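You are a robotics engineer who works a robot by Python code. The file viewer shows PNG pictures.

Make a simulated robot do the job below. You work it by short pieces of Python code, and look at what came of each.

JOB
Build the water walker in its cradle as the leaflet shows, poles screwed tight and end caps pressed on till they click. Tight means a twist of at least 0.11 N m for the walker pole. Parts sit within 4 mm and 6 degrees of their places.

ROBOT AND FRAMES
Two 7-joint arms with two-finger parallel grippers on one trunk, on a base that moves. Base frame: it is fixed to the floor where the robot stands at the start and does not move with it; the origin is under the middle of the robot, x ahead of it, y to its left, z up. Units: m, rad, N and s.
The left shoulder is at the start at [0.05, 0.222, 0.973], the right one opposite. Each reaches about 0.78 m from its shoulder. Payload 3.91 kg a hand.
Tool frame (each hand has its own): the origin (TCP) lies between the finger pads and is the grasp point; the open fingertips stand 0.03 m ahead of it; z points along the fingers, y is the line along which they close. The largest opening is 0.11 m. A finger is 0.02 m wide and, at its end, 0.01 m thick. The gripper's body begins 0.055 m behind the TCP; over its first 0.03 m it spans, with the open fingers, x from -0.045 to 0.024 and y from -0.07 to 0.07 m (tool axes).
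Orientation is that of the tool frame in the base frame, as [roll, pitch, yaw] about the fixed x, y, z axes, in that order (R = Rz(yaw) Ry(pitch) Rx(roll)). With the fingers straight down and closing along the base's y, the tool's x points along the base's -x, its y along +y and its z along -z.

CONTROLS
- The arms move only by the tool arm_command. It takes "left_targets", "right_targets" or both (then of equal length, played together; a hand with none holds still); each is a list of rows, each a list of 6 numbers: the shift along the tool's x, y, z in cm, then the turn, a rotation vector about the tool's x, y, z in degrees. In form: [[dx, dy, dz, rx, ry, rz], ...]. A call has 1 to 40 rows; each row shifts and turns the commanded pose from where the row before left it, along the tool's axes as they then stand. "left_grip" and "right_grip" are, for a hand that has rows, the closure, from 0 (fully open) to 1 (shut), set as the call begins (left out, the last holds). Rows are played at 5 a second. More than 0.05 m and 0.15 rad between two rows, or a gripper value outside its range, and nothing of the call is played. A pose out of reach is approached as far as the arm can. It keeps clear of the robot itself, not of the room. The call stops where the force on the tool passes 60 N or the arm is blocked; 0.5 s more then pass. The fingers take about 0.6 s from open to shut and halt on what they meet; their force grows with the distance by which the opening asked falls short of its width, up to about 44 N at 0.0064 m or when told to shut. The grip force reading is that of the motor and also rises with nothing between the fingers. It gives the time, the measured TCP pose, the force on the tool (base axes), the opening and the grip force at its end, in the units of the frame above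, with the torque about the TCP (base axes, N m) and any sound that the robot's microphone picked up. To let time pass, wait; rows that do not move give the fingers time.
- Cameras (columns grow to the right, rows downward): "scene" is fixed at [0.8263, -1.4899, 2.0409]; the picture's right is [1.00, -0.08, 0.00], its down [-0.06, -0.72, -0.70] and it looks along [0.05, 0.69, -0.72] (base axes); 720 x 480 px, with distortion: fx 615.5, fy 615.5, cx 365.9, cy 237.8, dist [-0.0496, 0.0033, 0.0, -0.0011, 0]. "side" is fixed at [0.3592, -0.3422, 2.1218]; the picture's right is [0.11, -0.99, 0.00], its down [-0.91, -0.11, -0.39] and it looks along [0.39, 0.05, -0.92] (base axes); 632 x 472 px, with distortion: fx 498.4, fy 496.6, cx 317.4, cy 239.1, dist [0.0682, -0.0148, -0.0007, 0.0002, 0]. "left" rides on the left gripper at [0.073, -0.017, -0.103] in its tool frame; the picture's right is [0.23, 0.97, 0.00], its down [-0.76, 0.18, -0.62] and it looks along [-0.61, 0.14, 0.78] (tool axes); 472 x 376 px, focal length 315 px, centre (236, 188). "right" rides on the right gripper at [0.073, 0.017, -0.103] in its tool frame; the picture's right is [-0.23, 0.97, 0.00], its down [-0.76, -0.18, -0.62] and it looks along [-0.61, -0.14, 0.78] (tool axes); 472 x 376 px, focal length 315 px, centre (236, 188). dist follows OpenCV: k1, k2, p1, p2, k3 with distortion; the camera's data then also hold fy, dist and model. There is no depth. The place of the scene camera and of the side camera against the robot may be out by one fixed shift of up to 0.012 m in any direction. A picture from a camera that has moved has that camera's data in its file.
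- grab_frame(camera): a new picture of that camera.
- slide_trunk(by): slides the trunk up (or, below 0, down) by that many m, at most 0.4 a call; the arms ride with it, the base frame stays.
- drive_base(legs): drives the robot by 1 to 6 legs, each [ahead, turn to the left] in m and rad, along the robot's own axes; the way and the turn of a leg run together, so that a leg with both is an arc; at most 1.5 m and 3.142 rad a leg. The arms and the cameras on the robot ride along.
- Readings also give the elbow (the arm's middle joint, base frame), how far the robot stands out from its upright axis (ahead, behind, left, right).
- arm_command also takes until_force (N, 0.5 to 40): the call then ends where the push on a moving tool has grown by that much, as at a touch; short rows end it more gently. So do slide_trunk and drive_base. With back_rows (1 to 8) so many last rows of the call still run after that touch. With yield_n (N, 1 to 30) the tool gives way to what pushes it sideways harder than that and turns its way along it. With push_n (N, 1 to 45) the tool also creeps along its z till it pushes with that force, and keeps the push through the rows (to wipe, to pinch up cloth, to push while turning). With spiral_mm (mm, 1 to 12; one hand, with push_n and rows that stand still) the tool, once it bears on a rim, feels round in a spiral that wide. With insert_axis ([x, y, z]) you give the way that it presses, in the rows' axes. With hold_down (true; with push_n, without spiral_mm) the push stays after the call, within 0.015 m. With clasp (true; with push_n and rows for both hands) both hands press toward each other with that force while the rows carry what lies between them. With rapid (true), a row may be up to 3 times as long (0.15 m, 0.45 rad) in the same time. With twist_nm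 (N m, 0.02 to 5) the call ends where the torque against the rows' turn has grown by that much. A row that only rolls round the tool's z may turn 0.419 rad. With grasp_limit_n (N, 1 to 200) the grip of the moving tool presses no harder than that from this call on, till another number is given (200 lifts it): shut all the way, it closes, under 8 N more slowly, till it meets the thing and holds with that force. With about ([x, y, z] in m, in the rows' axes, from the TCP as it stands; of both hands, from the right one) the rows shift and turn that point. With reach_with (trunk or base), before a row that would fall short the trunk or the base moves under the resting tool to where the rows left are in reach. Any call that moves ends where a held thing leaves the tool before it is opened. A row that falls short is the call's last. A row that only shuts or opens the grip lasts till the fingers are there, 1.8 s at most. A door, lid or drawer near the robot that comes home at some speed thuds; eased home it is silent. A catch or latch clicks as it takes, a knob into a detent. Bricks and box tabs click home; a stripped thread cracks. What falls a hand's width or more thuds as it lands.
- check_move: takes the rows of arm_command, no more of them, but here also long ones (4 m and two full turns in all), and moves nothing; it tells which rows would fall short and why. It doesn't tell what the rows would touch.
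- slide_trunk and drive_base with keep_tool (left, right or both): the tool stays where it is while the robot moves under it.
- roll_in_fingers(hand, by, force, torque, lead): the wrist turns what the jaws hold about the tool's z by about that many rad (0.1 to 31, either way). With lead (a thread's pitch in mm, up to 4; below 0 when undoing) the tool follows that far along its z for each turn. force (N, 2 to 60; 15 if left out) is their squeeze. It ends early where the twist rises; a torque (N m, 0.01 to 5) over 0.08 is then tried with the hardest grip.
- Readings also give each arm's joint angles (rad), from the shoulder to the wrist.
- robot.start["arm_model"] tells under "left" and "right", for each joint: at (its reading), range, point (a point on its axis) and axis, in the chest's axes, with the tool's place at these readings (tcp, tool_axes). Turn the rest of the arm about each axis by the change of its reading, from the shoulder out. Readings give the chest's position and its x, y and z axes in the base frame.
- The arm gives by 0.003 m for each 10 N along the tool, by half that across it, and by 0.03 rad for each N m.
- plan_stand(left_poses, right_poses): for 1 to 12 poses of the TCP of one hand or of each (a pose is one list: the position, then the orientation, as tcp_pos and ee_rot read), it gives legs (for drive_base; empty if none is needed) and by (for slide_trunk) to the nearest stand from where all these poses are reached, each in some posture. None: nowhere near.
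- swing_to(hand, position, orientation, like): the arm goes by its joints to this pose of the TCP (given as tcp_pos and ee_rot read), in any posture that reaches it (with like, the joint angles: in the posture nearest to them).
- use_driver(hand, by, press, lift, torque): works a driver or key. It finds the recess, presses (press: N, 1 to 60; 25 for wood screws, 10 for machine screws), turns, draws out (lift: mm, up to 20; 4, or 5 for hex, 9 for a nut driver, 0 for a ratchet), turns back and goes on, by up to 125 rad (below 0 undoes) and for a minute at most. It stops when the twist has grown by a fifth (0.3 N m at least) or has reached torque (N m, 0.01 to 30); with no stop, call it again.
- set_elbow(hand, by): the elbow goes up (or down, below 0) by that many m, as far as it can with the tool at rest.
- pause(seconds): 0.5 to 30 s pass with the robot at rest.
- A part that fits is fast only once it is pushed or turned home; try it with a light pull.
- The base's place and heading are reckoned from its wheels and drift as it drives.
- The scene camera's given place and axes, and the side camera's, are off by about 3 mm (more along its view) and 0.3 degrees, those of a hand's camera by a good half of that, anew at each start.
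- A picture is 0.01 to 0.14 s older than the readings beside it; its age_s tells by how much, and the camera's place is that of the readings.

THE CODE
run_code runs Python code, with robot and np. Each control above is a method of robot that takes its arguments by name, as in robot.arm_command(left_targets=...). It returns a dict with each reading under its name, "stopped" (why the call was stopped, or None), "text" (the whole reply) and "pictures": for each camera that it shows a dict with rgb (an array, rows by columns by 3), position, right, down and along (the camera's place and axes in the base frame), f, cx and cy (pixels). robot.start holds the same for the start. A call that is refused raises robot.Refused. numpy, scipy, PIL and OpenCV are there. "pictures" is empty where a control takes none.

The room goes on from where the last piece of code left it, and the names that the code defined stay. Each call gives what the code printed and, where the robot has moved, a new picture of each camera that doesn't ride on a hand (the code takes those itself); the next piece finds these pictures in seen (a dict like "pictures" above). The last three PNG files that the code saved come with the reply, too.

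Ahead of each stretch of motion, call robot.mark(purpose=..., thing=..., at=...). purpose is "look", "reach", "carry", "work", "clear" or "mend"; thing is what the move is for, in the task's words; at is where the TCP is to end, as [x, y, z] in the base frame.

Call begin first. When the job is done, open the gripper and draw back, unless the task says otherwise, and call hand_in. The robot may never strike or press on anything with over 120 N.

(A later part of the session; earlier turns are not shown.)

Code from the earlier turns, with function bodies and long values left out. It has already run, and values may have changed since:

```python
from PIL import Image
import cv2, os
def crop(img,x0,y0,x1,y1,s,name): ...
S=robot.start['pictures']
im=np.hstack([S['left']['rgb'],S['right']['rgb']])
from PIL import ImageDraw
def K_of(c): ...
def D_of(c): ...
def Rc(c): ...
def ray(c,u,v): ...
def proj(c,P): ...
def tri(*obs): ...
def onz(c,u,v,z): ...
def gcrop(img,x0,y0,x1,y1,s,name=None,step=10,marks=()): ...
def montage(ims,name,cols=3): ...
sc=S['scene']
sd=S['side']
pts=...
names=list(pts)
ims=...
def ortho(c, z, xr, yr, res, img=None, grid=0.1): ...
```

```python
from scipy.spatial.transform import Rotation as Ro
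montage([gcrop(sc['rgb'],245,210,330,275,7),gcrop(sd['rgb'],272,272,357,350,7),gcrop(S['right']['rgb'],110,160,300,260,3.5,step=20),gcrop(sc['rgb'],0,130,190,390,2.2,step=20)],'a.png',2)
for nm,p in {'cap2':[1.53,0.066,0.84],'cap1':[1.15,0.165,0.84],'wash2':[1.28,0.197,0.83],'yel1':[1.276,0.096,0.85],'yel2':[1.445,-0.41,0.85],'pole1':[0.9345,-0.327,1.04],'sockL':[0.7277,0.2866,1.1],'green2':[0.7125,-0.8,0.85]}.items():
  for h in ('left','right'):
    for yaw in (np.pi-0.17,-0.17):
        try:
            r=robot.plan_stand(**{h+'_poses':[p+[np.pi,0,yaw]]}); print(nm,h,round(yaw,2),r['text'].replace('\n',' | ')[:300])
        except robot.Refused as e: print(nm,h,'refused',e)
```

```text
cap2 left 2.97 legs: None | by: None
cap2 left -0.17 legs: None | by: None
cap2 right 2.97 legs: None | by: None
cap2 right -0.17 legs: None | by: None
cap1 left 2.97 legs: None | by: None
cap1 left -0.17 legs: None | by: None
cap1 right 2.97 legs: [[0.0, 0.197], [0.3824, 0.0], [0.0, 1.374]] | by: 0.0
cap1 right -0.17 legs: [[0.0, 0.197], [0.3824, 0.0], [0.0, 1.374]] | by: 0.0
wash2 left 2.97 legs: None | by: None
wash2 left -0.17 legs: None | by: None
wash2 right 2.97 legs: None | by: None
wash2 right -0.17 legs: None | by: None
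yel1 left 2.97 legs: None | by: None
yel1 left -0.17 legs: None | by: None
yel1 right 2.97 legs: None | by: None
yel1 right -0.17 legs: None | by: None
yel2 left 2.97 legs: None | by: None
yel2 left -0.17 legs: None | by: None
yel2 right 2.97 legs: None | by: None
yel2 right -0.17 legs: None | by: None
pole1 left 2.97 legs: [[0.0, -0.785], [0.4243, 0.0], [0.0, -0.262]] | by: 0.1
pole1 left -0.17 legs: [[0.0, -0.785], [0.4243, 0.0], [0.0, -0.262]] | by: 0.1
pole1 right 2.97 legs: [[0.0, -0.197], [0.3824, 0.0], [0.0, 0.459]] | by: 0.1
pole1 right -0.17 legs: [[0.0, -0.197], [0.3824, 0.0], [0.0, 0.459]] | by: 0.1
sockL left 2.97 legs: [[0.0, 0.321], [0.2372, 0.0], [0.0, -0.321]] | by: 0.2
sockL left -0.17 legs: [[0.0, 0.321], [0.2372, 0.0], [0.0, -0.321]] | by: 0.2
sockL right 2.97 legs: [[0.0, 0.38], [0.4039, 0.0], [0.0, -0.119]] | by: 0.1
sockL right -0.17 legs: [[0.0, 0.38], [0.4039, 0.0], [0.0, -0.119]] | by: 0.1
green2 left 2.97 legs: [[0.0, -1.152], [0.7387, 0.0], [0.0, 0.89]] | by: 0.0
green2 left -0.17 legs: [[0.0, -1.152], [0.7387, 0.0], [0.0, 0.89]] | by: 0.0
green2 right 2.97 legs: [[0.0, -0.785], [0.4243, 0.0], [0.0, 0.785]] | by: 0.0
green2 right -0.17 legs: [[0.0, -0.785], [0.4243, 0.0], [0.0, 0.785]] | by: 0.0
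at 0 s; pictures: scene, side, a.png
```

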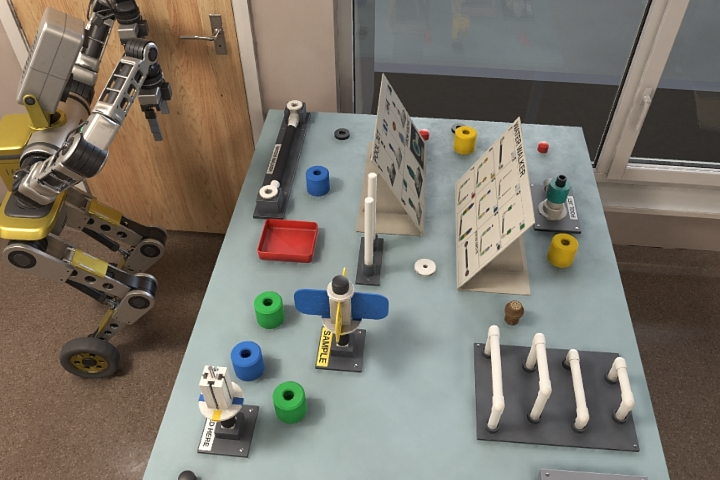

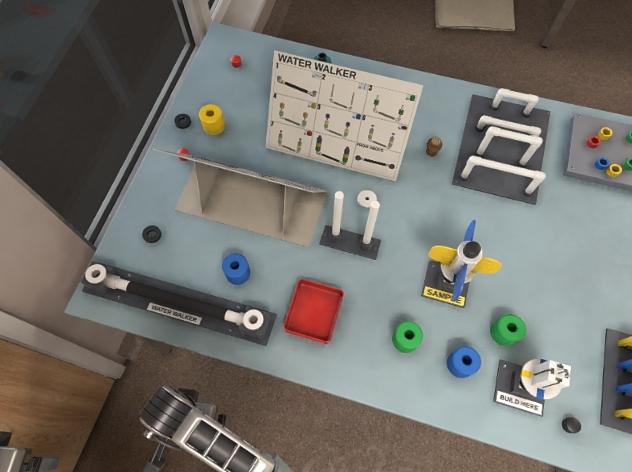

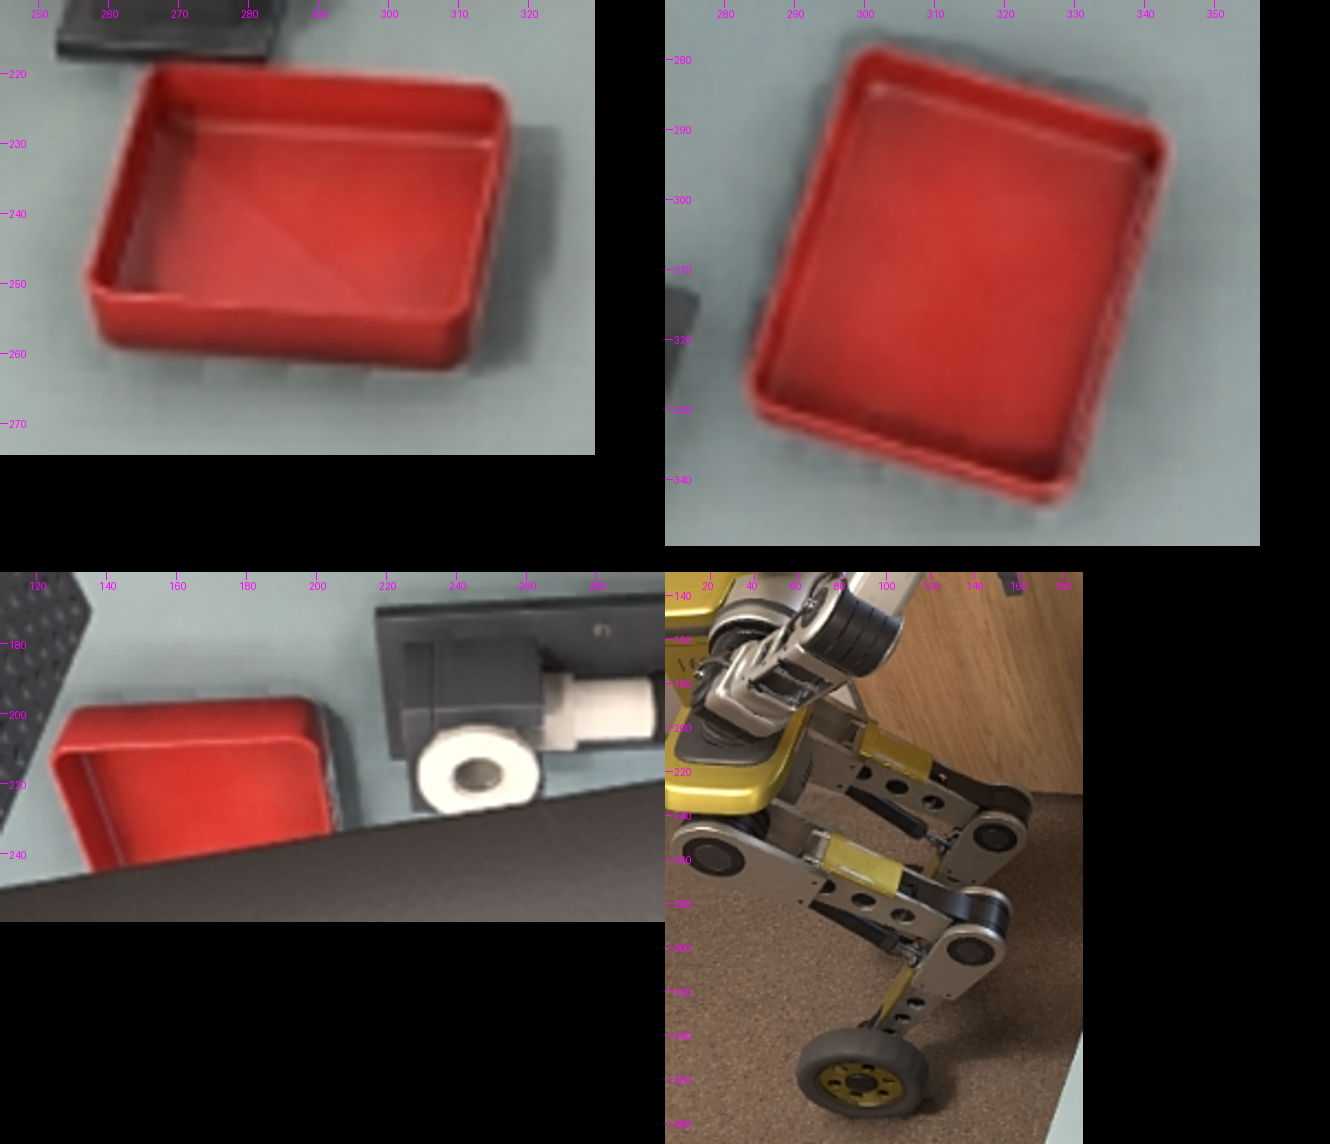

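```python
np.set_printoptions(precision=4,suppress=True,linewidth=160)
cNL=onz(sd,65,311,0.795);cFL=onz(sd,213,22,0.795);e2=onz(sd,590,471,0.795);print(cNL,cFL,e2)
ang=np.arctan2(*(cFL-cNL)[[1,0]]);print('ang',np.degrees(ang),np.degrees(np.arctan2(*(e2-cNL)[[1,0]]))+90)
ang=np.radians(-10.0)
def Rz(a): return Ro.from_euler('z',a).as_matrix()
RT=Rz(ang)
def T(P): return np.array(P)@RT      # camera world -> table frame (u,v,z)
def W(Q): return np.array(Q)@RT.T
print('corners',T(cNL),T(cFL),T(e2))
more={'PJtopL':((383,73.5),(153,149)),'PJtopR':((371,161),(325,192)),'WWtopL':((519,117),(274,50.5)),'WWtopR':((534,224),(422.5,85)),'WWbotR':((457,289),(395,180)),'WWbotL':((455,185),(265.5,147)),
'PJbaseR':((356.5,231),(309.5,246)),'pjnoz':((561.5,177.5),(321.5,55)),'sample':((340,281),(472,248)),'build':((212,369),(566,373)),'cap1':((424.5,131.5),(182.5,151.5)),'wash2':((458,127.5),(182,120)),
'tNL':((265,218.3),(282,329)),'tFL':((317.5,221.8),(298,277)),'tFR':((311.5,255),(344,290.5)),'tNR':((256.5,251.3),(328,343.5)),'finY':((344.5,268),(429,253)),'finB':((388,298),(473,220))}
for k,(a,b) in {**pts,**more}.items():
    P,e=tri((sc,*a),(sd,*b));print(k,T(P),e)
print('yel2',T(onz(sc,565,241.5,0.857)))
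print('door base',T(onz(sc,235,233,0)),T(onz(sc,170,230,0)),T(onz(sd,113,380,0)),T(onz(sd,80,455,0)),'frame',T(onz(sd,125,367,0)))
print('far wall base',T(onz(sc,640,246,0)),T(onz(sc,715,251,0)))
gcrop(sc['rgb'],560,0,720,330,4,'a.png',step=20);gcrop(sd['rgb'],0,0,320,472,3,'b.png',step=20)
AM=robot.start['arm_model']
def fk(h,q,full=False):
    m=AM[h];R=np.eye(3);t=np.zeros(3);P=[];A=[]
    for i in range(7):
        a=np.array(m['axis'][i]);a/=np.linalg.norm(a);p=np.array(m['point'][i])
        P.append(R@p+t);A.append(R@a)
        Ri=cv2.Rodrigues(a*(q[i]-m['at'][i]))[0]
        t=t+R@(p-Ri@p);R=R@Ri
    pos=R@np.array(m['tcp'])+t;Rt=R@np.array(m['tool_axes']).T
    return (pos,Rt,np.array(P),np.array(A)) if full else (pos,Rt)
for h in ('left','right'):
    p,Rt,P,A=fk(h,np.zeros(7),True);print(h,p,Rt,P,A,sep='\n')
```

```text
[0.6374 0.3721 0.795 ] [1.7067 0.1811 0.795 ] [ 0.4053 -0.9831  0.795 ]
ang -10.124436768985252 -9.719117943771039
corners [0.5631 0.4771 0.795 ] [1.6494 0.4747 0.795 ] [ 0.5698 -0.8978  0.795 ]
sockL [0.6669 0.4086 0.867 ] [0.0026, 0.0026]
sockR [ 0.6684 -0.0255  0.8604] [0.0012, 0.0012]
pole1 [ 0.9772 -0.1601  1.0566] [0.0013, 0.0013]
pole2 [ 0.9772 -0.2495  1.0553] [0.0003, 0.0003]
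blue1 [0.7934 0.0701 0.8652] [0.0005, 0.0005]
blue2 [ 0.7246 -0.569   0.8531] [0.0014, 0.0014]
green1 [ 0.7463 -0.4193  0.854 ] [0.0019, 0.0019]
green2 [ 0.8407 -0.6646  0.8492] [0.0008, 0.0008]
yel1 [1.2398 0.3159 0.8609] [0.0015, 0.0015]
wash1 [0.8324 0.3443 0.8092] [0.002, 0.002]
cap2 [1.4953 0.3308 0.8218] [0.0019, 0.0019]
white [ 1.127  -0.217   0.7992] [0.0009, 0.0009]
PJtopL [0.9683 0.3186 1.0558] [0.0015, 0.0015]
PJtopR [ 0.9691 -0.1276  1.0732] [0.0019, 0.0019]
WWtopL [1.3602 0.1318 1.0541] [0.0006, 0.0006]
WWtopR [ 1.3639 -0.2848  1.0481] [0.0018, 0.0018]
WWbotR [ 1.2137 -0.2832  0.7931] [0.0017, 0.0017]
WWbotL [1.2117 0.1322 0.7939] [0.0034, 0.0034]
PJbaseR [ 0.9298 -0.0975  0.7946] [0.002, 0.002]
pjnoz [1.4935 0.0337 0.9303] [0.002, 0.002]
sample [ 0.938  -0.4933  1.0419] [0.0001, 0.0001]
build [ 0.7189 -0.7264  1.0316] [0.0033, 0.0033]
cap1 [1.1082 0.3608 0.8209] [0.0019, 0.0019]
wash2 [1.2215 0.4117 0.8096] [0.0029, 0.0029]
tNL [ 0.6704 -0.1021  0.8259] [0.003, 0.003]
tFL [ 0.8203 -0.0986  0.8229] [0.0031, 0.0031]
tFR [ 0.8214 -0.2284  0.8232] [0.0004, 0.0004]
tNR [ 0.6711 -0.2268  0.8208] [0.001, 0.001]
finY [ 0.9307 -0.4057  0.9791] [0.0054, 0.0054]
finB [ 1.0393 -0.492   0.9931] [0.0018, 0.0018]
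yel2 [ 1.4952 -0.1464  0.857 ]
door base [0.2745 0.6147 0.    ] [-0.0353  0.6049  0.    ] [0.4467 0.6045 0.    ] [0.1611 0.5984 0.    ] frame [0.5071 0.581  0.    ]
far wall base [2.1462 0.7101 0.    ] [2.4913 0.7111 0.    ]
left
[ 0.0498  0.2223 -0.7756]
[[-1.  0. -0.]
 [ 0.  1.  0.]
 [ 0.  0. -1.]]
[[ 0.05    0.1578  0.    ]
 [ 0.05    0.2222  0.    ]
 [ 0.05    0.2222 -0.0893]
 [ 0.0699  0.2223 -0.2976]
 [ 0.0498  0.2222 -0.3898]
 [ 0.0498  0.2223 -0.5856]
 [ 0.0498  0.2223 -0.6406]]
[[ 0.     -1.      0.    ]
 [ 1.      0.     -0.    ]
 [ 0.     -0.      1.    ]
 [-0.     -1.     -0.    ]
 [ 0.0001 -0.0001  1.    ]
 [ 0.0001 -1.     -0.0001]
 [ 0.     -0.      1.    ]]
right
[ 0.0501 -0.2223 -0.7757]
[[-1.      0.0001  0.0001]
 [ 0.0001  1.      0.    ]
 [-0.0001  0.     -1.    ]]
[[ 0.05   -0.1578  0.    ]
 [ 0.05   -0.2222  0.    ]
 [ 0.05   -0.2223 -0.0893]
 [ 0.0701 -0.2223 -0.2976]
 [ 0.0501 -0.2222 -0.3898]
 [ 0.0501 -0.2223 -0.5857]
 [ 0.0501 -0.2223 -0.6407]]
[[ 0.     -1.      0.    ]
 [-1.      0.     -0.0001]
 [ 0.0001  0.0001 -1.    ]
 [ 0.     -1.     -0.    ]
 [-0.     -0.     -1.    ]
 [ 0.     -1.      0.    ]
 [ 0.0001  0.     -1.    ]]
at 0 s; pictures: a.png, b.png
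```

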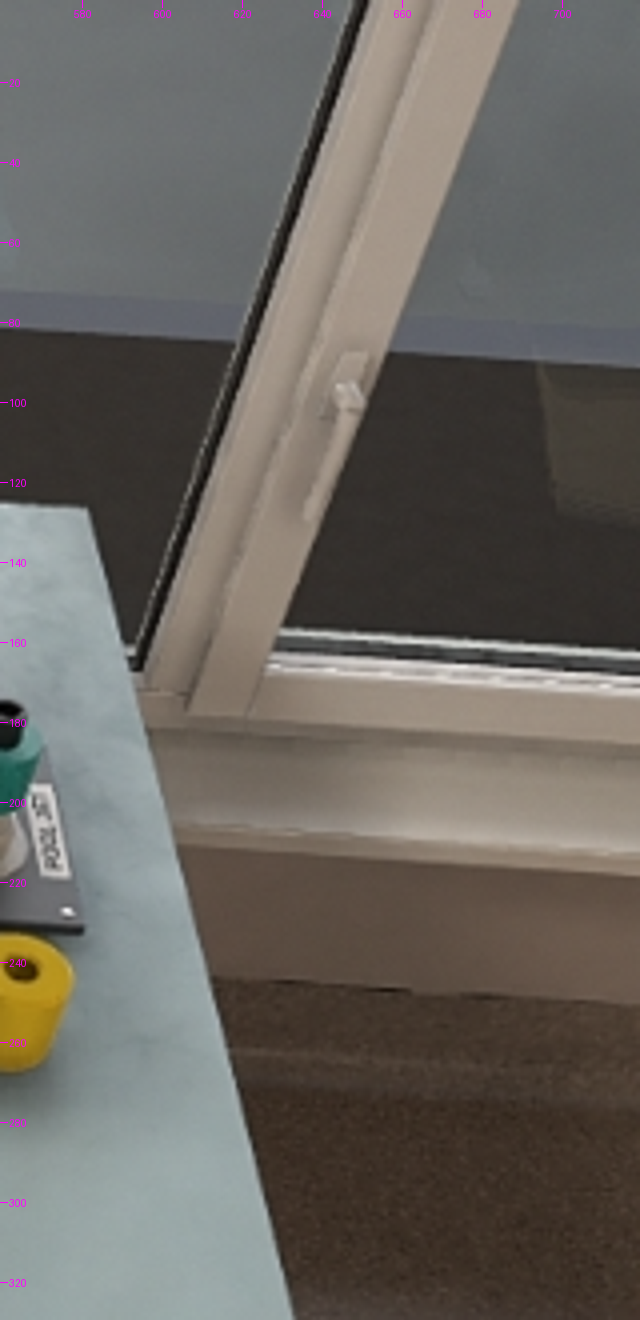

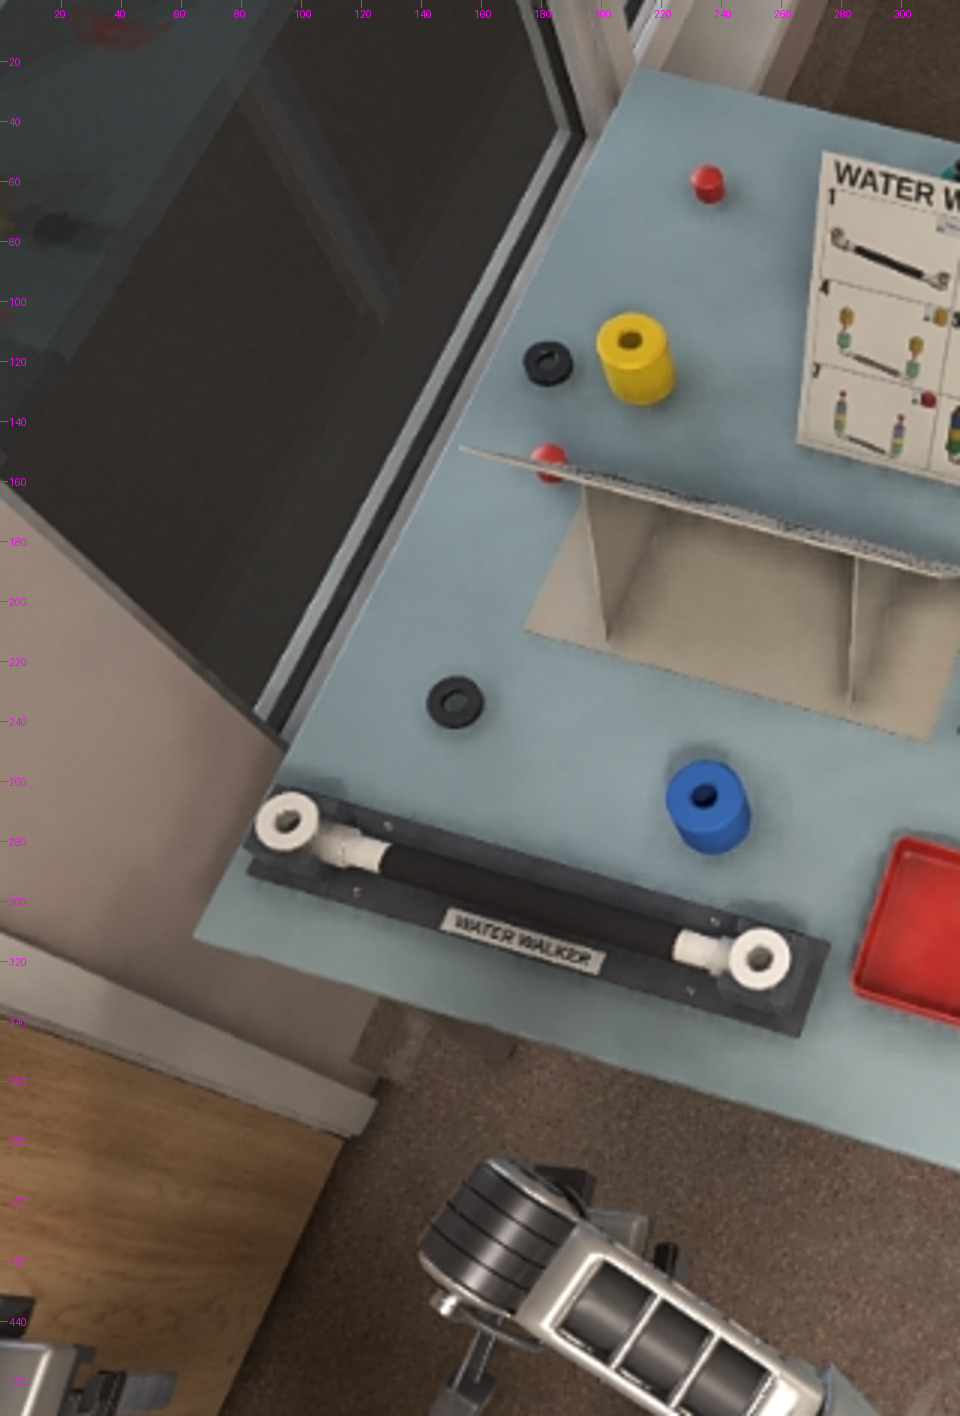

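```python
def onplane(c,u,v,n,d0):
    o,d=ray(c,u,v);n=np.array(n,float);return o+d*(d0-o@n)/(d@n)
for nm,px in {'wheelc':(88.5,361.5),'kneeRc':(138,301),'kneeRfront':(157,290),'hipc':(22,258),'pelvFRtop':(50,222),'pelvFRbot':(47,238),'headfront':(84,28),'chestfront':(88,118)}.items():
    print(nm,[onplane(sc,*px,[0,1,0],y).round(3) for y in (-0.25,-0.2,-0.15,-0.1,0)])
print('handle',[T(onplane(sc,*px,W([0,1,0]),0.55)) for px in [(180,37),(215,39)]])
print('win handle',[T(onplane(sc,646,97,W([0,1,0]),d)) for d in (0.56,0.6,0.65)],'sill',[T(onplane(sc,650,209,W([0,1,0]),d)) for d in (0.5,0.55,0.6)],[T(onplane(sd,262,5,W([0,1,0]),d)) for d in (0.5,0.55,0.6)])
print('glass corner',T(tri((sc,592,166),(sd,188,44))[0]),tri((sc,592,166),(sd,188,44))[1])
def toolR(az,th,roll=0):
    # fingers point to azimuth az (deg), th deg below level; camera on top / far side
    a=np.radians(az);t=np.radians(th)
    z=np.array([np.cos(a)*np.cos(t),np.sin(a)*np.cos(t),-np.sin(t)]);x=np.array([np.cos(a)*np.sin(t),np.sin(a)*np.sin(t),np.cos(t)])
    return np.stack([x,np.cross(z,x),z],1)@Rz(np.radians(roll))
def rpy(R): return Ro.from_matrix(R).as_euler('xyz')
def legs_end(legs,x=0,y=0,h=0):
    for d,t in legs:
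        if abs(t)<1e-6: x+=d*np.cos(h);y+=d*np.sin(h)
        else: r=d/t;x+=r*(np.sin(h+t)-np.sin(h));y-=r*(np.cos(h+t)-np.cos(h))
        h+=t
    return x,y,h
for u in (0.95,1.0,1.03,1.06,1.09,1.12,1.15):
  for z in (1.05,):
    r=robot.plan_stand(left_poses=[list(W([u,0.12,z]))+list(rpy(RT@toolR(0,90)))],right_poses=[list(W([u,-0.32,z]))+list(rpy(RT@toolR(0,90)))])
    if r['legs'] is None: print(u,None);continue
    x,y,h=legs_end(r['legs']);print(u,T([x,y,0]),np.degrees(h)+10,r['by'])
gcrop(sc['rgb'],0,0,240,400,3,'a.png',step=20)
```

```text
wheelc [array([-0.046, -0.25 ,  0.214]), array([-0.082, -0.2  ,  0.14 ]), array([-0.117, -0.15 ,  0.066]), array([-0.152, -0.1  , -0.008]), array([-0.222,  0.   , -0.155])]
kneeRc [array([ 0.21 , -0.25 ,  0.529]), array([ 0.185, -0.2  ,  0.469]), array([ 0.16 , -0.15 ,  0.408]), array([ 0.136, -0.1  ,  0.347]), array([0.086, 0.   , 0.225])]
kneeRfront [array([ 0.281, -0.25 ,  0.577]), array([ 0.259, -0.2  ,  0.518]), array([ 0.237, -0.15 ,  0.459]), array([ 0.215, -0.1  ,  0.4  ]), array([0.171, 0.   , 0.282])]
hipc [array([-0.062, -0.25 ,  0.753]), array([-0.098, -0.2  ,  0.701]), array([-0.134, -0.15 ,  0.649]), array([-0.17 , -0.1  ,  0.597]), array([-0.242,  0.   ,  0.493])]
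pelvFRtop [array([ 0.067, -0.25 ,  0.887]), array([ 0.036, -0.2  ,  0.84 ]), array([ 0.005, -0.15 ,  0.794]), array([-0.025, -0.1  ,  0.747]), array([-0.087,  0.   ,  0.654])]
pelvFRbot [array([ 0.037, -0.25 ,  0.827]), array([ 0.005, -0.2  ,  0.778]), array([-0.027, -0.15 ,  0.729]), array([-0.059, -0.1  ,  0.68 ]), array([-0.123,  0.   ,  0.582])]
headfront [array([ 0.333, -0.25 ,  1.435]), array([ 0.313, -0.2  ,  1.41 ]), array([ 0.294, -0.15 ,  1.386]), array([ 0.274, -0.1  ,  1.361]), array([0.234, 0.   , 1.313])]
chestfront [array([ 0.272, -0.25 ,  1.212]), array([ 0.25 , -0.2  ,  1.178]), array([ 0.228, -0.15 ,  1.145]), array([ 0.205, -0.1  ,  1.112]), array([0.161, 0.   , 1.045])]
handle [array([0.2549, 0.55  , 1.0197]), array([0.3775, 0.55  , 1.0174])]
win handle [array([1.8607, 0.56  , 0.8771]), array([1.8775, 0.6   , 0.8524]), array([1.8984, 0.65  , 0.8215])] sill [array([2.0088, 0.5   , 0.418 ]), array([2.0345, 0.55  , 0.3735]), array([2.0601, 0.6   , 0.329 ])] [array([2.1383, 0.5   , 0.441 ]), array([2.2497, 0.55  , 0.3325]), array([2.361, 0.6  , 0.224])]
glass corner [1.8207 0.7273 0.4397] [0.0083, 0.0083]
0.95 [ 0.4083 -0.1567  0.    ] -5.0114942324275695 0.2
1.0 None
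1.03 None
1.06 None
1.09 None
1.12 None
1.15 None
at 0 s; pictures: scene, side, a.png
```

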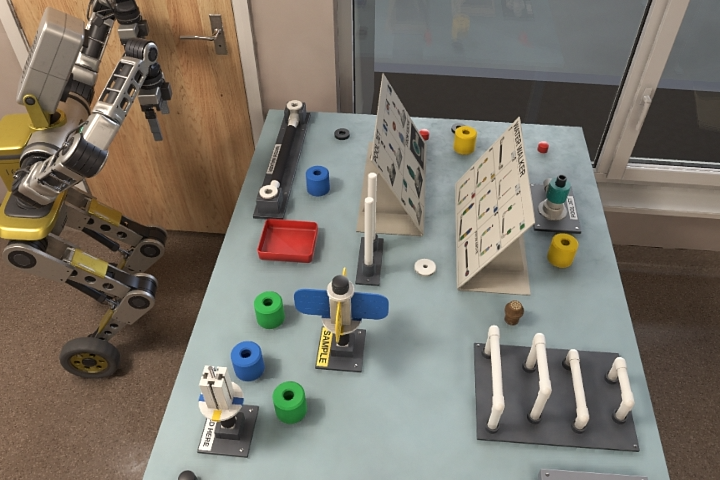

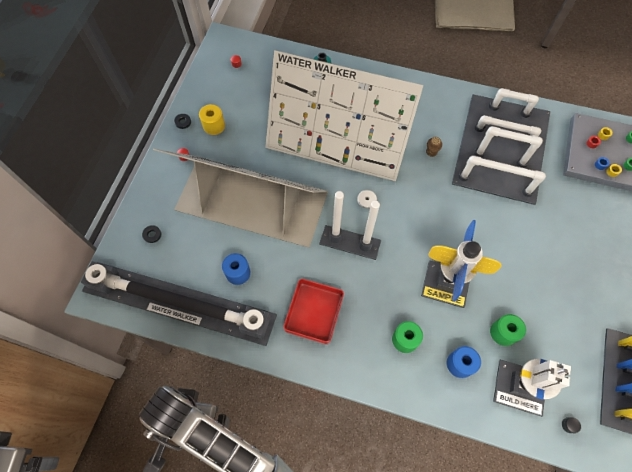

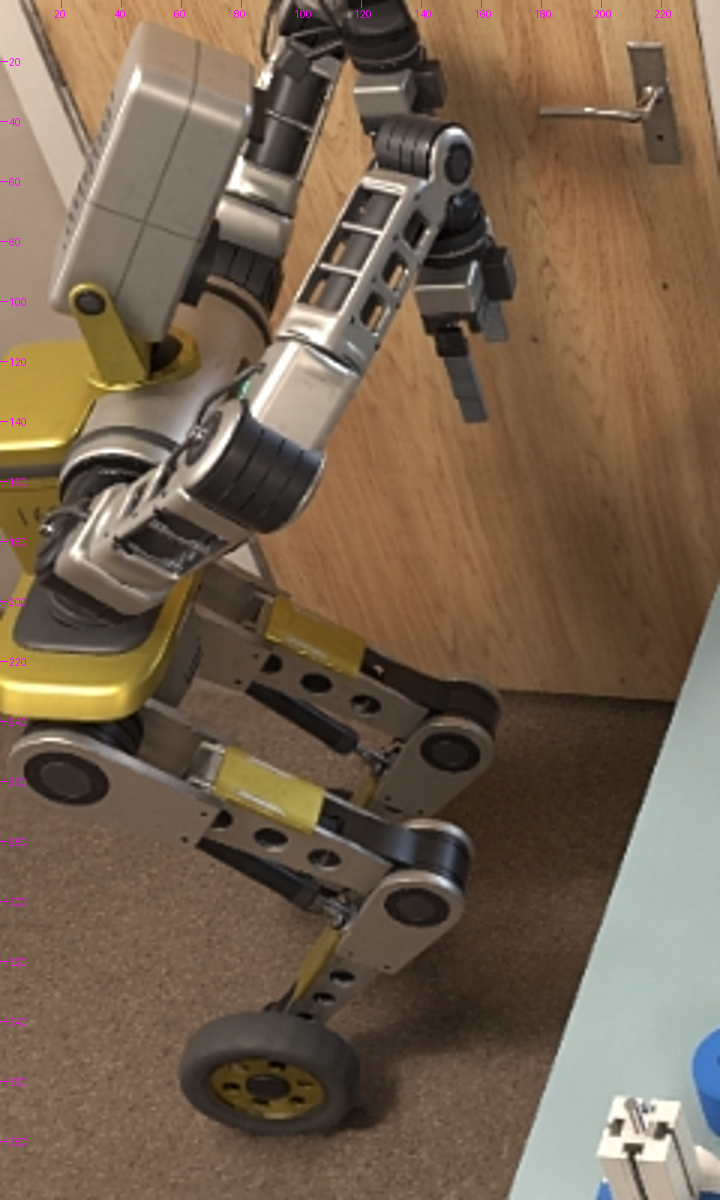

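```python
import warnings; warnings.filterwarnings('ignore')
LIM=np.array(AM['left']['range'])
R0=np.diag([-1.,1,-1])
def Ry(a): c,s=np.cos(a),np.sin(a);return np.array([[c,0,s],[0,1,0],[-s,0,c]])
def Rz(a): c,s=np.cos(a),np.sin(a);return np.array([[c,-s,0],[s,c,0],[0,0,1]])
e0=np.array([0.02,0,-0.2976]);f0=np.array([-0.02,0,-0.288]);L1=np.linalg.norm(e0);L2=np.linalg.norm(f0)
off4=np.arctan2(.02,.2976)+np.arctan2(.02,.288)
def sw_axes(h,n):
    s=1 if h=='left' else -1
    dn=np.array([0,0,-1.]);dn=dn-n*(dn@n);dn/=np.linalg.norm(dn)+1e-12
    return dn,np.cross(n,dn)*s
def ik(h,p,R,sw,flip=1):
    # p,R in chest frame; sw: swivel (deg; 0 elbow down, 90 out, 180 up)
    s=1 if h=='left' else -1
    Sh=np.array([0.05,s*0.2222,0]);Wr=p-0.19*R[:,2];d=Wr-Sh;D=np.linalg.norm(d)
    c=(D*D-L1*L1-L2*L2)/(2*L1*L2)
    if abs(c)>1: return None
    q4=np.arccos(c)+off4
    w0=e0+Ry(-q4)@f0;n0=w0/np.linalg.norm(w0);m0=e0-n0*(e0@n0);m0/=np.linalg.norm(m0)
    B0=np.stack([n0,m0,np.cross(n0,m0)],1)
    n=d/D;dn,out=sw_axes(h,n);a=np.radians(sw);m=dn*np.cos(a)+out*np.sin(a)
    A=np.stack([n,m,np.cross(n,m)],1)@B0.T
    b=np.arcsin(np.clip(-A[1,2],-1,1));a1=np.arctan2(A[0,2],A[2,2]);c3=np.arctan2(A[1,0],A[1,1])
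    wr=lambda x:(x+np.pi)%(2*np.pi)-np.pi
    M=(A@Ry(-q4)).T@R@R0.T
    q6=flip*np.arccos(np.clip(M[2,2],-1,1));sg=-flip
    q5=s*np.arctan2(sg*M[1,2],sg*M[0,2]);q7=s*np.arctan2(sg*M[2,1],-sg*M[2,0])
    best=None
    for q123 in ([-a1,s*b,c3],[wr(-a1+np.pi),s*wr(np.pi-b),wr(c3+np.pi)]):
        q=np.array(q123+[q4,q5,q6,q7]);mg=np.minimum(q-LIM[:,0],LIM[:,1]-q).min()
        if best is None or mg>best[1]: best=(q,mg)
    return dict(q=best[0],mg=best[1],S=Sh,E=Sh+A@e0,W=Wr,D=D)
def swivel(h,q):
    p,R,P,A=fk(h,q,True);n=P[5]-P[1];n/=np.linalg.norm(n);dn,out=sw_axes(h,n);e=P[3]-P[1]
    return np.degrees(np.arctan2(e@out,e@dn))
for h in ('left','right'):
    q=np.array(AM[h]['at']);p,R=fk(h,q);s_=swivel(h,q);print(h,s_,ik(h,p,R,s_)['q']-q)
TZ=0.795
BOX={'table':([.563,-2.0,.76],[1.65,.476,TZ]),'wall':([-2,.6,0],[.87,1,3]),'frame':([.44,.58,0],[.52,1,3]),'handle':([.24,.535,.98],[.4,1,1.06]),'win':([.87,.68,0],[4,1,3]),'winh':([1.85,.62,.7],[1.95,1,.9]),
'cradle':([.625,-.07,TZ],[.712,.455,.865]),'build':([.66,-.79,TZ],[.78,-.67,1.035]),'finu':([.83,-.505,.92],[1.045,-.48,1.0]),'finv':([.925,-.585,.92],[.95,-.40,1.0]),'hurd':([1.25,-.71,TZ],[1.6,-.45,.92])}
for i in range(6):
    BOX['PJ%d'%i]=([.93 if i==0 else .96,-.10,TZ+i*.045],[1.115-i*.024,.32,TZ+(i+1)*.045])
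    BOX['WW%d'%i]=([1.21+i*.025,-.285,TZ+i*.044],[1.39 if i==0 else 1.37,.133,TZ+(i+1)*.044])
CYL={'sample':(.938,-.493,.05,1.045),'jet':(1.4935,.034,.045,.935),'blue1':(.7934,.070,.034,.86),'blue2':(.7246,-.569,.034,.86),'green1':(.7463,-.4193,.034,.86),'green2':(.8407,-.6646,.034,.86),
'yel1':(1.24,.316,.034,.86),'yel2':(1.495,-.146,.034,.86),'pole1':(.977,-.16,.011,1.057),'pole2':(.977,-.2495,.011,1.057)}
GP=np.array([[x,y,z,0.003] for x in(-.045,-.01,.024) for y in(-.07,-.035,0,.035,.07) for z in(-.055,-.085)]+[[0,0,-.115,.05],[0,0,-.15,.045],[.073,0,-.118,.03]])
def spheres(r,p,R):
    t=np.linspace(0,1,7)[:,None]
    a=np.hstack([r['S']+(r['E']-r['S'])*t,np.full((7,1),.06)]);b=np.hstack([r['E']+(r['W']-r['E'])*t,np.full((7,1),.048)])
    g=np.hstack([p+GP[:,:3]@R.T,GP[:,3:]])
    return np.vstack([a,b]),g
def clear(sp,skip=(),extra={}):
    P=sp[:,:3];rr=sp[:,3];best=(9,'')
    for k,(lo,hi) in BOX.items():
        if k in skip: continue
        d=(np.linalg.norm(np.maximum(0,np.maximum(np.array(lo)-P,P-np.array(hi))),axis=1)-rr).min()
        if d<best[0]:best=(d,k)
    for k,(u,v,r,z) in {**CYL,**extra}.items():
        if k in skip: continue
        d=(np.hypot(np.maximum(0,np.hypot(P[:,0]-u,P[:,1]-v)-r),np.maximum(0,P[:,2]-z))-rr).min()
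        if d<best[0]:best=(d,k)
    return best
SELF=[([-.29,-.16,-.35],[.11,.16,.07]),([0.0,-.1,.07],[.24,.1,.42])]
def selfclear(sp):
    return min((np.linalg.norm(np.maximum(0,np.maximum(np.array(lo)-sp[:,:3],sp[:,:3]-np.array(hi))),axis=1)-sp[:,3]).min() for lo,hi in SELF)
def evalpose(h,base,p,R,sw,skip=(),extra={}):
    Rb=Rz(np.radians(base[2]));o=np.array([base[0],base[1],base[3]])
    pc=Rb.T@(np.array(p)-o);Rc_=Rb.T@R;r=ik(h,pc,Rc_,sw)
    if r is None: return None
    a,g=spheres(r,pc,Rc_);r['self']=selfclear(np.vstack([a[3:],g]))
    for x in (a,g): x[:,:3]=x[:,:3]@Rb.T+o
    r['arm']=clear(a,skip,extra);r['grip']=clear(g,skip,extra);r['Ew']=Rb@r['E']+o
    return r
SW=np.arange(20,161,10)
def swrange(h,base,p,R,skip=(),extra={},mc=0.03):
    s='';D=0
    for sw in SW:
        r=evalpose(h,base,p,R,sw,skip,extra)
        if r is None: return '-'*len(SW),9
        D=r['D'];s+='j' if r['mg']<0.05 else 's' if r['self']<0.01 else 'c' if r['arm'][0]<mc else '.'
    return s,round(D,3)
sL=[.667,.408];sR=[.668,-.0255]
PL={'PL':(*sL,.011,1.10)};PR={'PR':(*sR,.011,1.10)}
v1=[('left','pole1',[.977,-.16,1.04],toolR(-60,90),{}),('left','pole1up',[.977,-.16,1.13],toolR(-60,90),{}),('left','sockLup',sL+[1.12],toolR(0,90),{}),('left','sockL',sL+[1.08],toolR(0,90),{}),
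('right','pole2',[.977,-.25,1.04],toolR(60,90),{}),('right','pole2up',[.977,-.25,1.13],toolR(60,90),{}),('right','sockRup',sR+[1.12],toolR(60,90),{}),
('left','green1',[.746,-.419,.85],toolR(-70,30),{}),('left','Ltop',sL+[1.17],toolR(10,30),PL),('left','Ltop',sL+[1.17],toolR(45,30),PL),('left','Lbot',sL+[.92],toolR(10,30),PL),
('right','green2',[.84,-.665,.85],toolR(-35,30),{}),('right','Rtop',sR+[1.17],toolR(70,30),PR),('right','Rbot',sR+[.92],toolR(70,30),PR),('left','tray',[.70,-.10,.83],toolR(0,35),PR),('right','tray',[.70,-.227,.83],toolR(0,35),PR)]
for base in ([.43,-.15,-10,1.2],[.43,-.25,0,1.2],[.42,-.1,-20,1.2]):
    print(base)
    for h,n,p,R,ex in v1: print('  %5s %8s'%(h,n),*swrange(h,base,p,R,extra=ex))
```

```text
left 103.4545590016447 [-0.0001  0.0002  0.0001  0.     -0.      0.0001 -0.0001]
right 98.24498810548663 [ 0.0001  0.      2.9835 -0.     -0.0001  0.0001  0.    ]
[0.43, -0.15, -10, 1.2]
   left    pole1 jjjj.........jj 0.51
   left  pole1up jjjjj.........j 0.523
   left  sockLup jjjjjj......jjj 0.394
   left    sockL jjjjjj.......jj 0.385
  right    pole2 jj............j 0.552
  right  pole2up jjjj..........j 0.564
  right  sockRup jjjjjjjjssssssj 0.433
   left   green1 jjjjjjjjjjjjjjj 0.447
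   left     Ltop ....jjjjjjjjjjj 0.326
   left     Ltop ....jjjjjjjjjjj 0.243
   left     Lbot ......jjjjj..jj 0.369
  right   green2 jjjjjjjjjjjjjjj 0.415
  right     Rtop jssssssssssssjj 0.269
  right     Rbot sjjjjjjjjjjjjjj 0.32
   left     tray sssjjjjjjjjjjjj 0.307
  right     tray sssssjjjjjjjjjj 0.319
[0.43, -0.25, 0, 1.2]
   left    pole1 jjjj.........jj 0.515
   left  pole1up jjjjj.........j 0.528
   left  sockLup jjjjjj......... 0.487
   left    sockL jjjjj.......... 0.479
  right    pole2 jjj...........j 0.545
  right  pole2up jjjjj.........j 0.557
  right  sockRup jjjjjjjjjjjjjjj 0.497
   left   green1 scjjjjjjj...jjj 0.406
   left     Ltop .............jj 0.413
   left     Ltop ...........jjjj 0.334
   left     Lbot ............... 0.448
  right   green2 ....ccjjjjjjjjj 0.354
  right     Rtop jjjssssssssssss 0.327
  right     Rbot jjjjjjjjjjjjjjj 0.37
   left     tray ssssssssjjjjjjj 0.278
  right     tray ssssjjjjsjjjjjj 0.364
[0.42, -0.1, -20, 1.2]
   left    pole1 jjjj.........jj 0.503
   left  pole1up jjjjj........jj 0.516
   left  sockLup jjjjjj.jjjjjjjj 0.357
   left    sockL jjjjjj.jjjjjjjj 0.347
  right    pole2 --------------- 9
  right  pole2up --------------- 9
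  right  sockRup jjjjjjjsssssssj 0.423
   left   green1 jjjjjjjjjjjjjjj 0.462
   left     Ltop ....jjjjjjjjjjj 0.297
   left     Ltop jjjjjjjjjjjjjjj 0.21
   left     Lbot ssssssjjjjjjjjj 0.344
  right   green2 jjjjjjjjjjjjjjj 0.473
  right     Rtop ssssssssssssjjs 0.272
  right     Rbot s.....jjjj..sjj 0.323
   left     tray sjjjjjjjjjjjjjj 0.324
  right     tray ssssssjjjjjjjjj 0.318
at 0 s; pictures: none, as the robot has not moved
```

```python
import time
_ik0=ik
def ik1(h,p,R,sw,flip=1):
    r=_ik0(h,p,R,sw,flip)
    if r is not None and h=='right': r['q'][2]*=-1
    return r
def ik(h,p,R,sw,flip=None):
    r=ik1(h,p,R,sw,1)
    if r is None: return None
    q=r['q'].copy();wr=lambda x:(x+np.pi)%(2*np.pi)-np.pi
    q[4]=wr(q[4]+np.pi);q[6]=wr(q[6]+np.pi);q[5]*=-1;mg=np.minimum(q-LIM[:,0],LIM[:,1]-q).min()
    if flip==-1 or (flip is None and mg>r['mg']+1e-9): r['q']=q;r['mg']=mg
    return r
def swrange(h,base,p,R,skip=(),extra={},mc=0.03):
    s='';D=0
    for sw in SW:
        r=evalpose(h,base,p,R,sw,skip,extra)
        if r is None: return '-'*len(SW),9
        q=r['q'];j=np.argmin(np.minimum(q-LIM[:,0],LIM[:,1]-q))
        D=r['D'];s+=str(j+1) if r['mg']<0.05 else 's' if r['self']<0.01 else 'c' if r['arm'][0]<mc else '.'
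    return s,round(D,3)
v1=[('left','pole1',[.977,-.16,1.04],toolR(-60,90),{}),('left','pole1up',[.977,-.16,1.13],toolR(-60,90),{}),('left','sockLup',sL+[1.12],toolR(0,90),{}),
('right','pole2',[.977,-.25,1.04],toolR(60,90),{}),('right','pole2up',[.977,-.25,1.13],toolR(60,90),{}),('right','sockRup',sR+[1.12],toolR(60,90),{}),
('left','pole2up',[.977,-.25,1.13],toolR(-60,90),{}),('left','sockRup',sR+[1.12],toolR(-60,90),{}),
('left','green1',[.746,-.419,.85],toolR(-70,30),{}),('left','green1',[.746,-.419,.85],toolR(-50,30),PR),('left','green2',[.84,-.665,.85],toolR(-50,30),PR),('left','Ltop',sL+[1.17],toolR(45,30),PL),('left','Lbot',sL+[.92],toolR(45,30),PL),
('right','green2',[.84,-.665,.85],toolR(-25,30),{}),('right','Rtop',sR+[1.17],toolR(70,30),PR),('right','Rbot',sR+[.92],toolR(70,30),PR),('right','Rtop',sR+[1.17],toolR(90,30),PR),('right','Rbot',sR+[.92],toolR(90,30),PR),('left','tray',[.70,-.10,.83],toolR(0,35),PR),('right','tray',[.70,-.227,.83],toolR(0,35),PR)]
bases=([.43,-.15,-10,1.15],[.43,-.2,0,1.15],[.42,-.25,10,1.15],[.42,-.3,0,1.15],[.36,-.3,-20,1.15])
t0=time.time();print(bases)
for h,n,p,R,ex in v1: print('  %5s %8s'%(h,n),*['%s %.2f |'%swrange(h,base,p,R,extra=ex) for base in bases])
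print(time.time()-t0)
```

```text
([0.43, -0.15, -10, 1.15], [0.43, -0.2, 0, 1.15], [0.42, -0.25, 10, 1.15], [0.42, -0.3, 0, 1.15], [0.36, -0.3, -20, 1.15])
   left    pole1 66666........33 0.52 | 6666..........3 0.54 | 66...........s3 0.57 | 66666........33 0.52 | 66666.......222 0.50 |
   left  pole1up 666666........3 0.54 | 666666........3 0.56 | --------------- 9.00 | 666666.......33 0.54 | 666666.....3222 0.53 |
   left  sockLup 666666.....2222 0.41 | 666666........2 0.46 | 666666......... 0.52 | 666666......... 0.55 | 66666.......... 0.57 |
  right    pole2 6666..........3 0.56 | 6666..........3 0.53 | 66666........33 0.52 | 222...sssssss23 0.58 | --------------- 9.00 |
  right  pole2up 66666.......ss3 0.58 | 666666........3 0.55 | 666666........3 0.54 | --------------- 9.00 | --------------- 9.00 |
  right  sockRup 66666222sssssss 0.45 | 66666222ssssss2 0.47 | 66666222sssss22 0.49 | 222222222222222 0.56 | --------------- 9.00 |
   left  pole2up 66666.....ssss3 0.58 | --------------- 9.00 | --------------- 9.00 | 666666........3 0.56 | 666666......333 0.54 |
   left  sockRup 666666sssssss22 0.24 | 666666sssssss22 0.25 | 666666......222 0.29 | 666666......222 0.26 | 666666.....2222 0.26 |
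   left   green1 7ssc........222 0.42 | 57scc.......222 0.41 | ssscc.......222 0.41 | ccccc.......333 0.35 | ccccc......3333 0.33 |
   left   green1 sssssccccc22222 0.43 | sssssccccc22222 0.41 | sssscccccc22222 0.40 | scccccccccc.322 0.34 | cccccccccc.3333 0.32 |
   left   green2 --------------- 9.00 | --------------- 9.00 | --------------- 9.00 | 222222222222222 0.57 | sssss.......233 0.54 |
   left     Ltop ....22222222221 0.26 | .........222222 0.30 | ............222 0.35 | ...........2222 0.40 | ......222222222 0.42 |
   left     Lbot ss....11222.... 0.27 | ......2........ 0.31 | ............... 0.36 | ............... 0.40 | ......122...... 0.43 |
  right   green2 5cccccccccc3111 0.39 | 7cccccccccccccc 0.34 | 7cccccccc1ccccc 0.31 | ccccccccccc3111 0.31 | cccccccccccc333 0.42 |
  right     Rtop 22sssssssssssss 0.28 | 22sssssssssssss 0.30 | 22sssssssssssss 0.32 | 22222ssssssssss 0.39 | 222222222222222 0.46 |
  right     Rbot sc.........ss22 0.29 | sccc.......s222 0.31 | sscc.c.....s222 0.33 | sssss....222222 0.39 | 222222222222222 0.47 |
  right     Rtop 2ssssssssssssss 0.32 | 2ssssssssssssss 0.32 | 2ssssssssssssss 0.33 | 2222sssssssssss 0.40 | 222222222222222 0.49 |
  right     Rbot s...........ss2 0.32 | s.cc..c.....ss2 0.33 | scccccc.....ss2 0.34 | ssss......s2222 0.41 | 222222222222222 0.49 |
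   left     tray s66666666633222 0.27 | sssss6666333332 0.25 | sssssssss333333 0.25 | 444444444333333 0.23 | 444444444444333 0.22 |
  right     tray ssssssssss33222 0.28 | sss666666s22222 0.29 | s66666666s22222 0.32 | sss666662222222 0.37 | sssssss22222222 0.42 |
0.9296927452087402
at 0 s; pictures: none, as the robot has not moved
```

```python
import itertools
def best_az(h,base,ps,th,azs,extra={},skip=()):
    out=[]
    for az in azs:
        ss=[swrange(h,base,p,toolR(az,th),skip,extra) for p in ps]
        ok=[all(s[0][i]=='.' for s in ss) for i in range(len(SW))]
        out.append((sum(ok),az,''.join('.' if o else [s[0][i] for s in ss if s[0][i]!='.'][0] for i,o in enumerate(ok)),max(s[1] for s in ss)))
    return max(out)
tasks=[('left','sockL',[sL+[1.12],sL+[1.08]],90,[30],{}),('right','sockR',[sR+[1.12],sR+[1.08]],90,[60],{}),
('left','green1',[[.746,-.419,.85]],30,[-80,-65,-50,-35],{}),('left','green1PR',[[.746,-.419,.85]],30,[-65,-50,-35],PR),('left','L',[sL+[1.17],sL+[.92]],30,[20,35,50,65],PL),
('right','green2',[[.84,-.665,.85]],30,[-70,-55,-40,-25],{}),('right','green1',[[.746,-.419,.85]],30,[-20,0,20,40],{}),('right','R',[sR+[1.17],sR+[.92]],30,[30,45,60,75],PR),('right','tray',[[.70,-.227,.83]],55,[0],PR)]
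for base in ([.33,-.2,0,1.17],[.30,-.17,0,1.17],[.30,-.17,10,1.17],[.33,-.22,10,1.17],[.28,-.1,0,1.17],[.30,-.1,-10,1.17],[.33,-.14,-5,1.17]):
    print(base)
    for h,n,ps,th,azs,ex in tasks: print('   ',h,n,best_az(h,base,ps,th,azs,ex))
for az in (-90,-70,-55,-40,-25): 
    r=evalpose('right',[.33,-.2,0,1.17],[.84,-.665,.85],toolR(az,30),70); print(az,r and (r['arm'],r['grip']))
```

```text
[0.33, -0.2, 0, 1.17]
    left sockL (9, 30, '666666.........', np.float64(0.501))
    right sockR (0, 60, '6666622sssss222', np.float64(0.51))
    left green1 (9, -80, 'sss.........333', np.float64(0.492))
    left green1PR (0, -35, 'sssssscccc22222', np.float64(0.474))
    left L (12, 65, '...........1.22', np.float64(0.357))
    right green2 (9, -55, '........ccc.311', np.float64(0.443))
    right green1 (11, 40, '...........3111', np.float64(0.345))
    right R (0, 75, 'sssssssssssssss', np.float64(0.375))
    right tray (13, 0, '.............33', np.float64(0.341))
[0.3, -0.17, 0, 1.17]
    left sockL (9, 30, '666666.........', np.float64(0.497))
    right sockR (0, 60, '666666ssssssss2', np.float64(0.505))
    left green1 (7, -65, 'sssss.......223', np.float64(0.511))
    left green1PR (0, -35, 'ssssssss2222222', np.float64(0.511))
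    left L (12, 20, '............222', np.float64(0.374))
    right green2 (12, -40, '............311', np.float64(0.459))
    right green1 (11, 40, '...........3111', np.float64(0.376))
    right R (12, 75, 's............ss', np.float64(0.378))
    right tray (12, 0, '............333', np.float64(0.346))
[0.3, -0.17, 10, 1.17]
    left sockL (8, 30, '666666........2', np.float64(0.519))
    right sockR (6, 60, '666666......sss', np.float64(0.473))
    left green1 (0, -35, '222222222222222', np.float64(0.536))
    left green1PR (0, -35, '222222222222222', np.float64(0.536))
    left L (13, 20, '.............22', np.float64(0.389))
    right green2 (12, -40, '............111', np.float64(0.435))
    right green1 (11, 40, '...........1111', np.float64(0.354))
    right R (12, 75, '............3ss', np.float64(0.345))
    right tray (12, 0, '............333', np.float64(0.314))
[0.33, -0.22, 10, 1.17]
    left sockL (9, 30, '666666.........', np.float64(0.535))
    right sockR (3, 60, '666666...ssssss', np.float64(0.496))
    left green1 (6, -65, 'sssss......2222', np.float64(0.49))
    left green1PR (0, -35, 'ssssssss2222222', np.float64(0.484))
    left L (14, 20, '..............2', np.float64(0.415))
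    right green2 (6, -40, '......ccccc3111', np.float64(0.394))
    right green1 (11, 40, '...........3111', np.float64(0.317))
    right R (0, 75, 'sssssssssssssss', np.float64(0.357))
    right tray (12, 0, '............333', np.float64(0.324))
[0.28, -0.1, 0, 1.17]
    left sockL (8, 30, '666666........2', np.float64(0.464))
    right sockR (7, 60, '666666.......ss', np.float64(0.471))
    left green1 (0, -35, '222222222222222', np.float64(0.574))
    left green1PR (0, -35, '222222222222222', np.float64(0.574))
    left L (11, 35, '...........3222', np.float64(0.319))
    right green2 (12, -40, '............331', np.float64(0.504))
    right green1 (11, 40, '...........3111', np.float64(0.419))
    right R (12, 75, '............333', np.float64(0.361))
    right tray (12, 0, '............333', np.float64(0.333))
[0.3, -0.1, -10, 1.17]
    left sockL (7, 30, '666666.......22', np.float64(0.432))
    right sockR (2, 60, '666666..sssssss', np.float64(0.488))
    left green1 (7, -80, 'sssss.......333', np.float64(0.542))
    left green1PR (0, -35, '222sss222222222', np.float64(0.538))
    left L (9, 20, '.........222222', np.float64(0.313))
    right green2 (13, -55, '.............33', np.float64(0.53))
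    right green1 (12, 40, '............311', np.float64(0.43))
    right R (12, 75, 's............ss', np.float64(0.379))
    right tray (12, 0, '............333', np.float64(0.35))
[0.33, -0.14, -5, 1.17]
    left sockL (8, 30, '666666........2', np.float64(0.448))
    right sockR (1, 60, '666666.ssssssss', np.float64(0.48))
    left green1 (8, -80, 'ssss........233', np.float64(0.513))
    left green1PR (0, -35, 'ssssssss2222222', np.float64(0.507))
    left L (10, 20, '..........22222', np.float64(0.335))
    right green2 (12, -40, '............311', np.float64(0.462))
    right green1 (11, 40, '...........3111', np.float64(0.379))
    right R (0, 75, 'sssssssssssssss', np.float64(0.357))
    right tray (12, 0, '............333', np.float64(0.326))
-90 ((np.float64(-0.048), 'finu'), (np.float64(-0.014903810567665723), 'finu'))
-70 ((np.float64(-0.001410858887513508), 'finu'), (np.float64(-0.002967544008269149), 'blue2'))
-55 ((np.float64(0.03759999068986841), 'blue2'), (np.float64(-0.003), 'build'))
-40 ((np.float64(0.036999999999999963), 'blue2'), (np.float64(-0.003), 'build'))
-25 ((np.float64(0.017386362503598166), 'build'), (np.float64(-0.003), 'build'))
at 0 s; pictures: none, as the robot has not moved
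```

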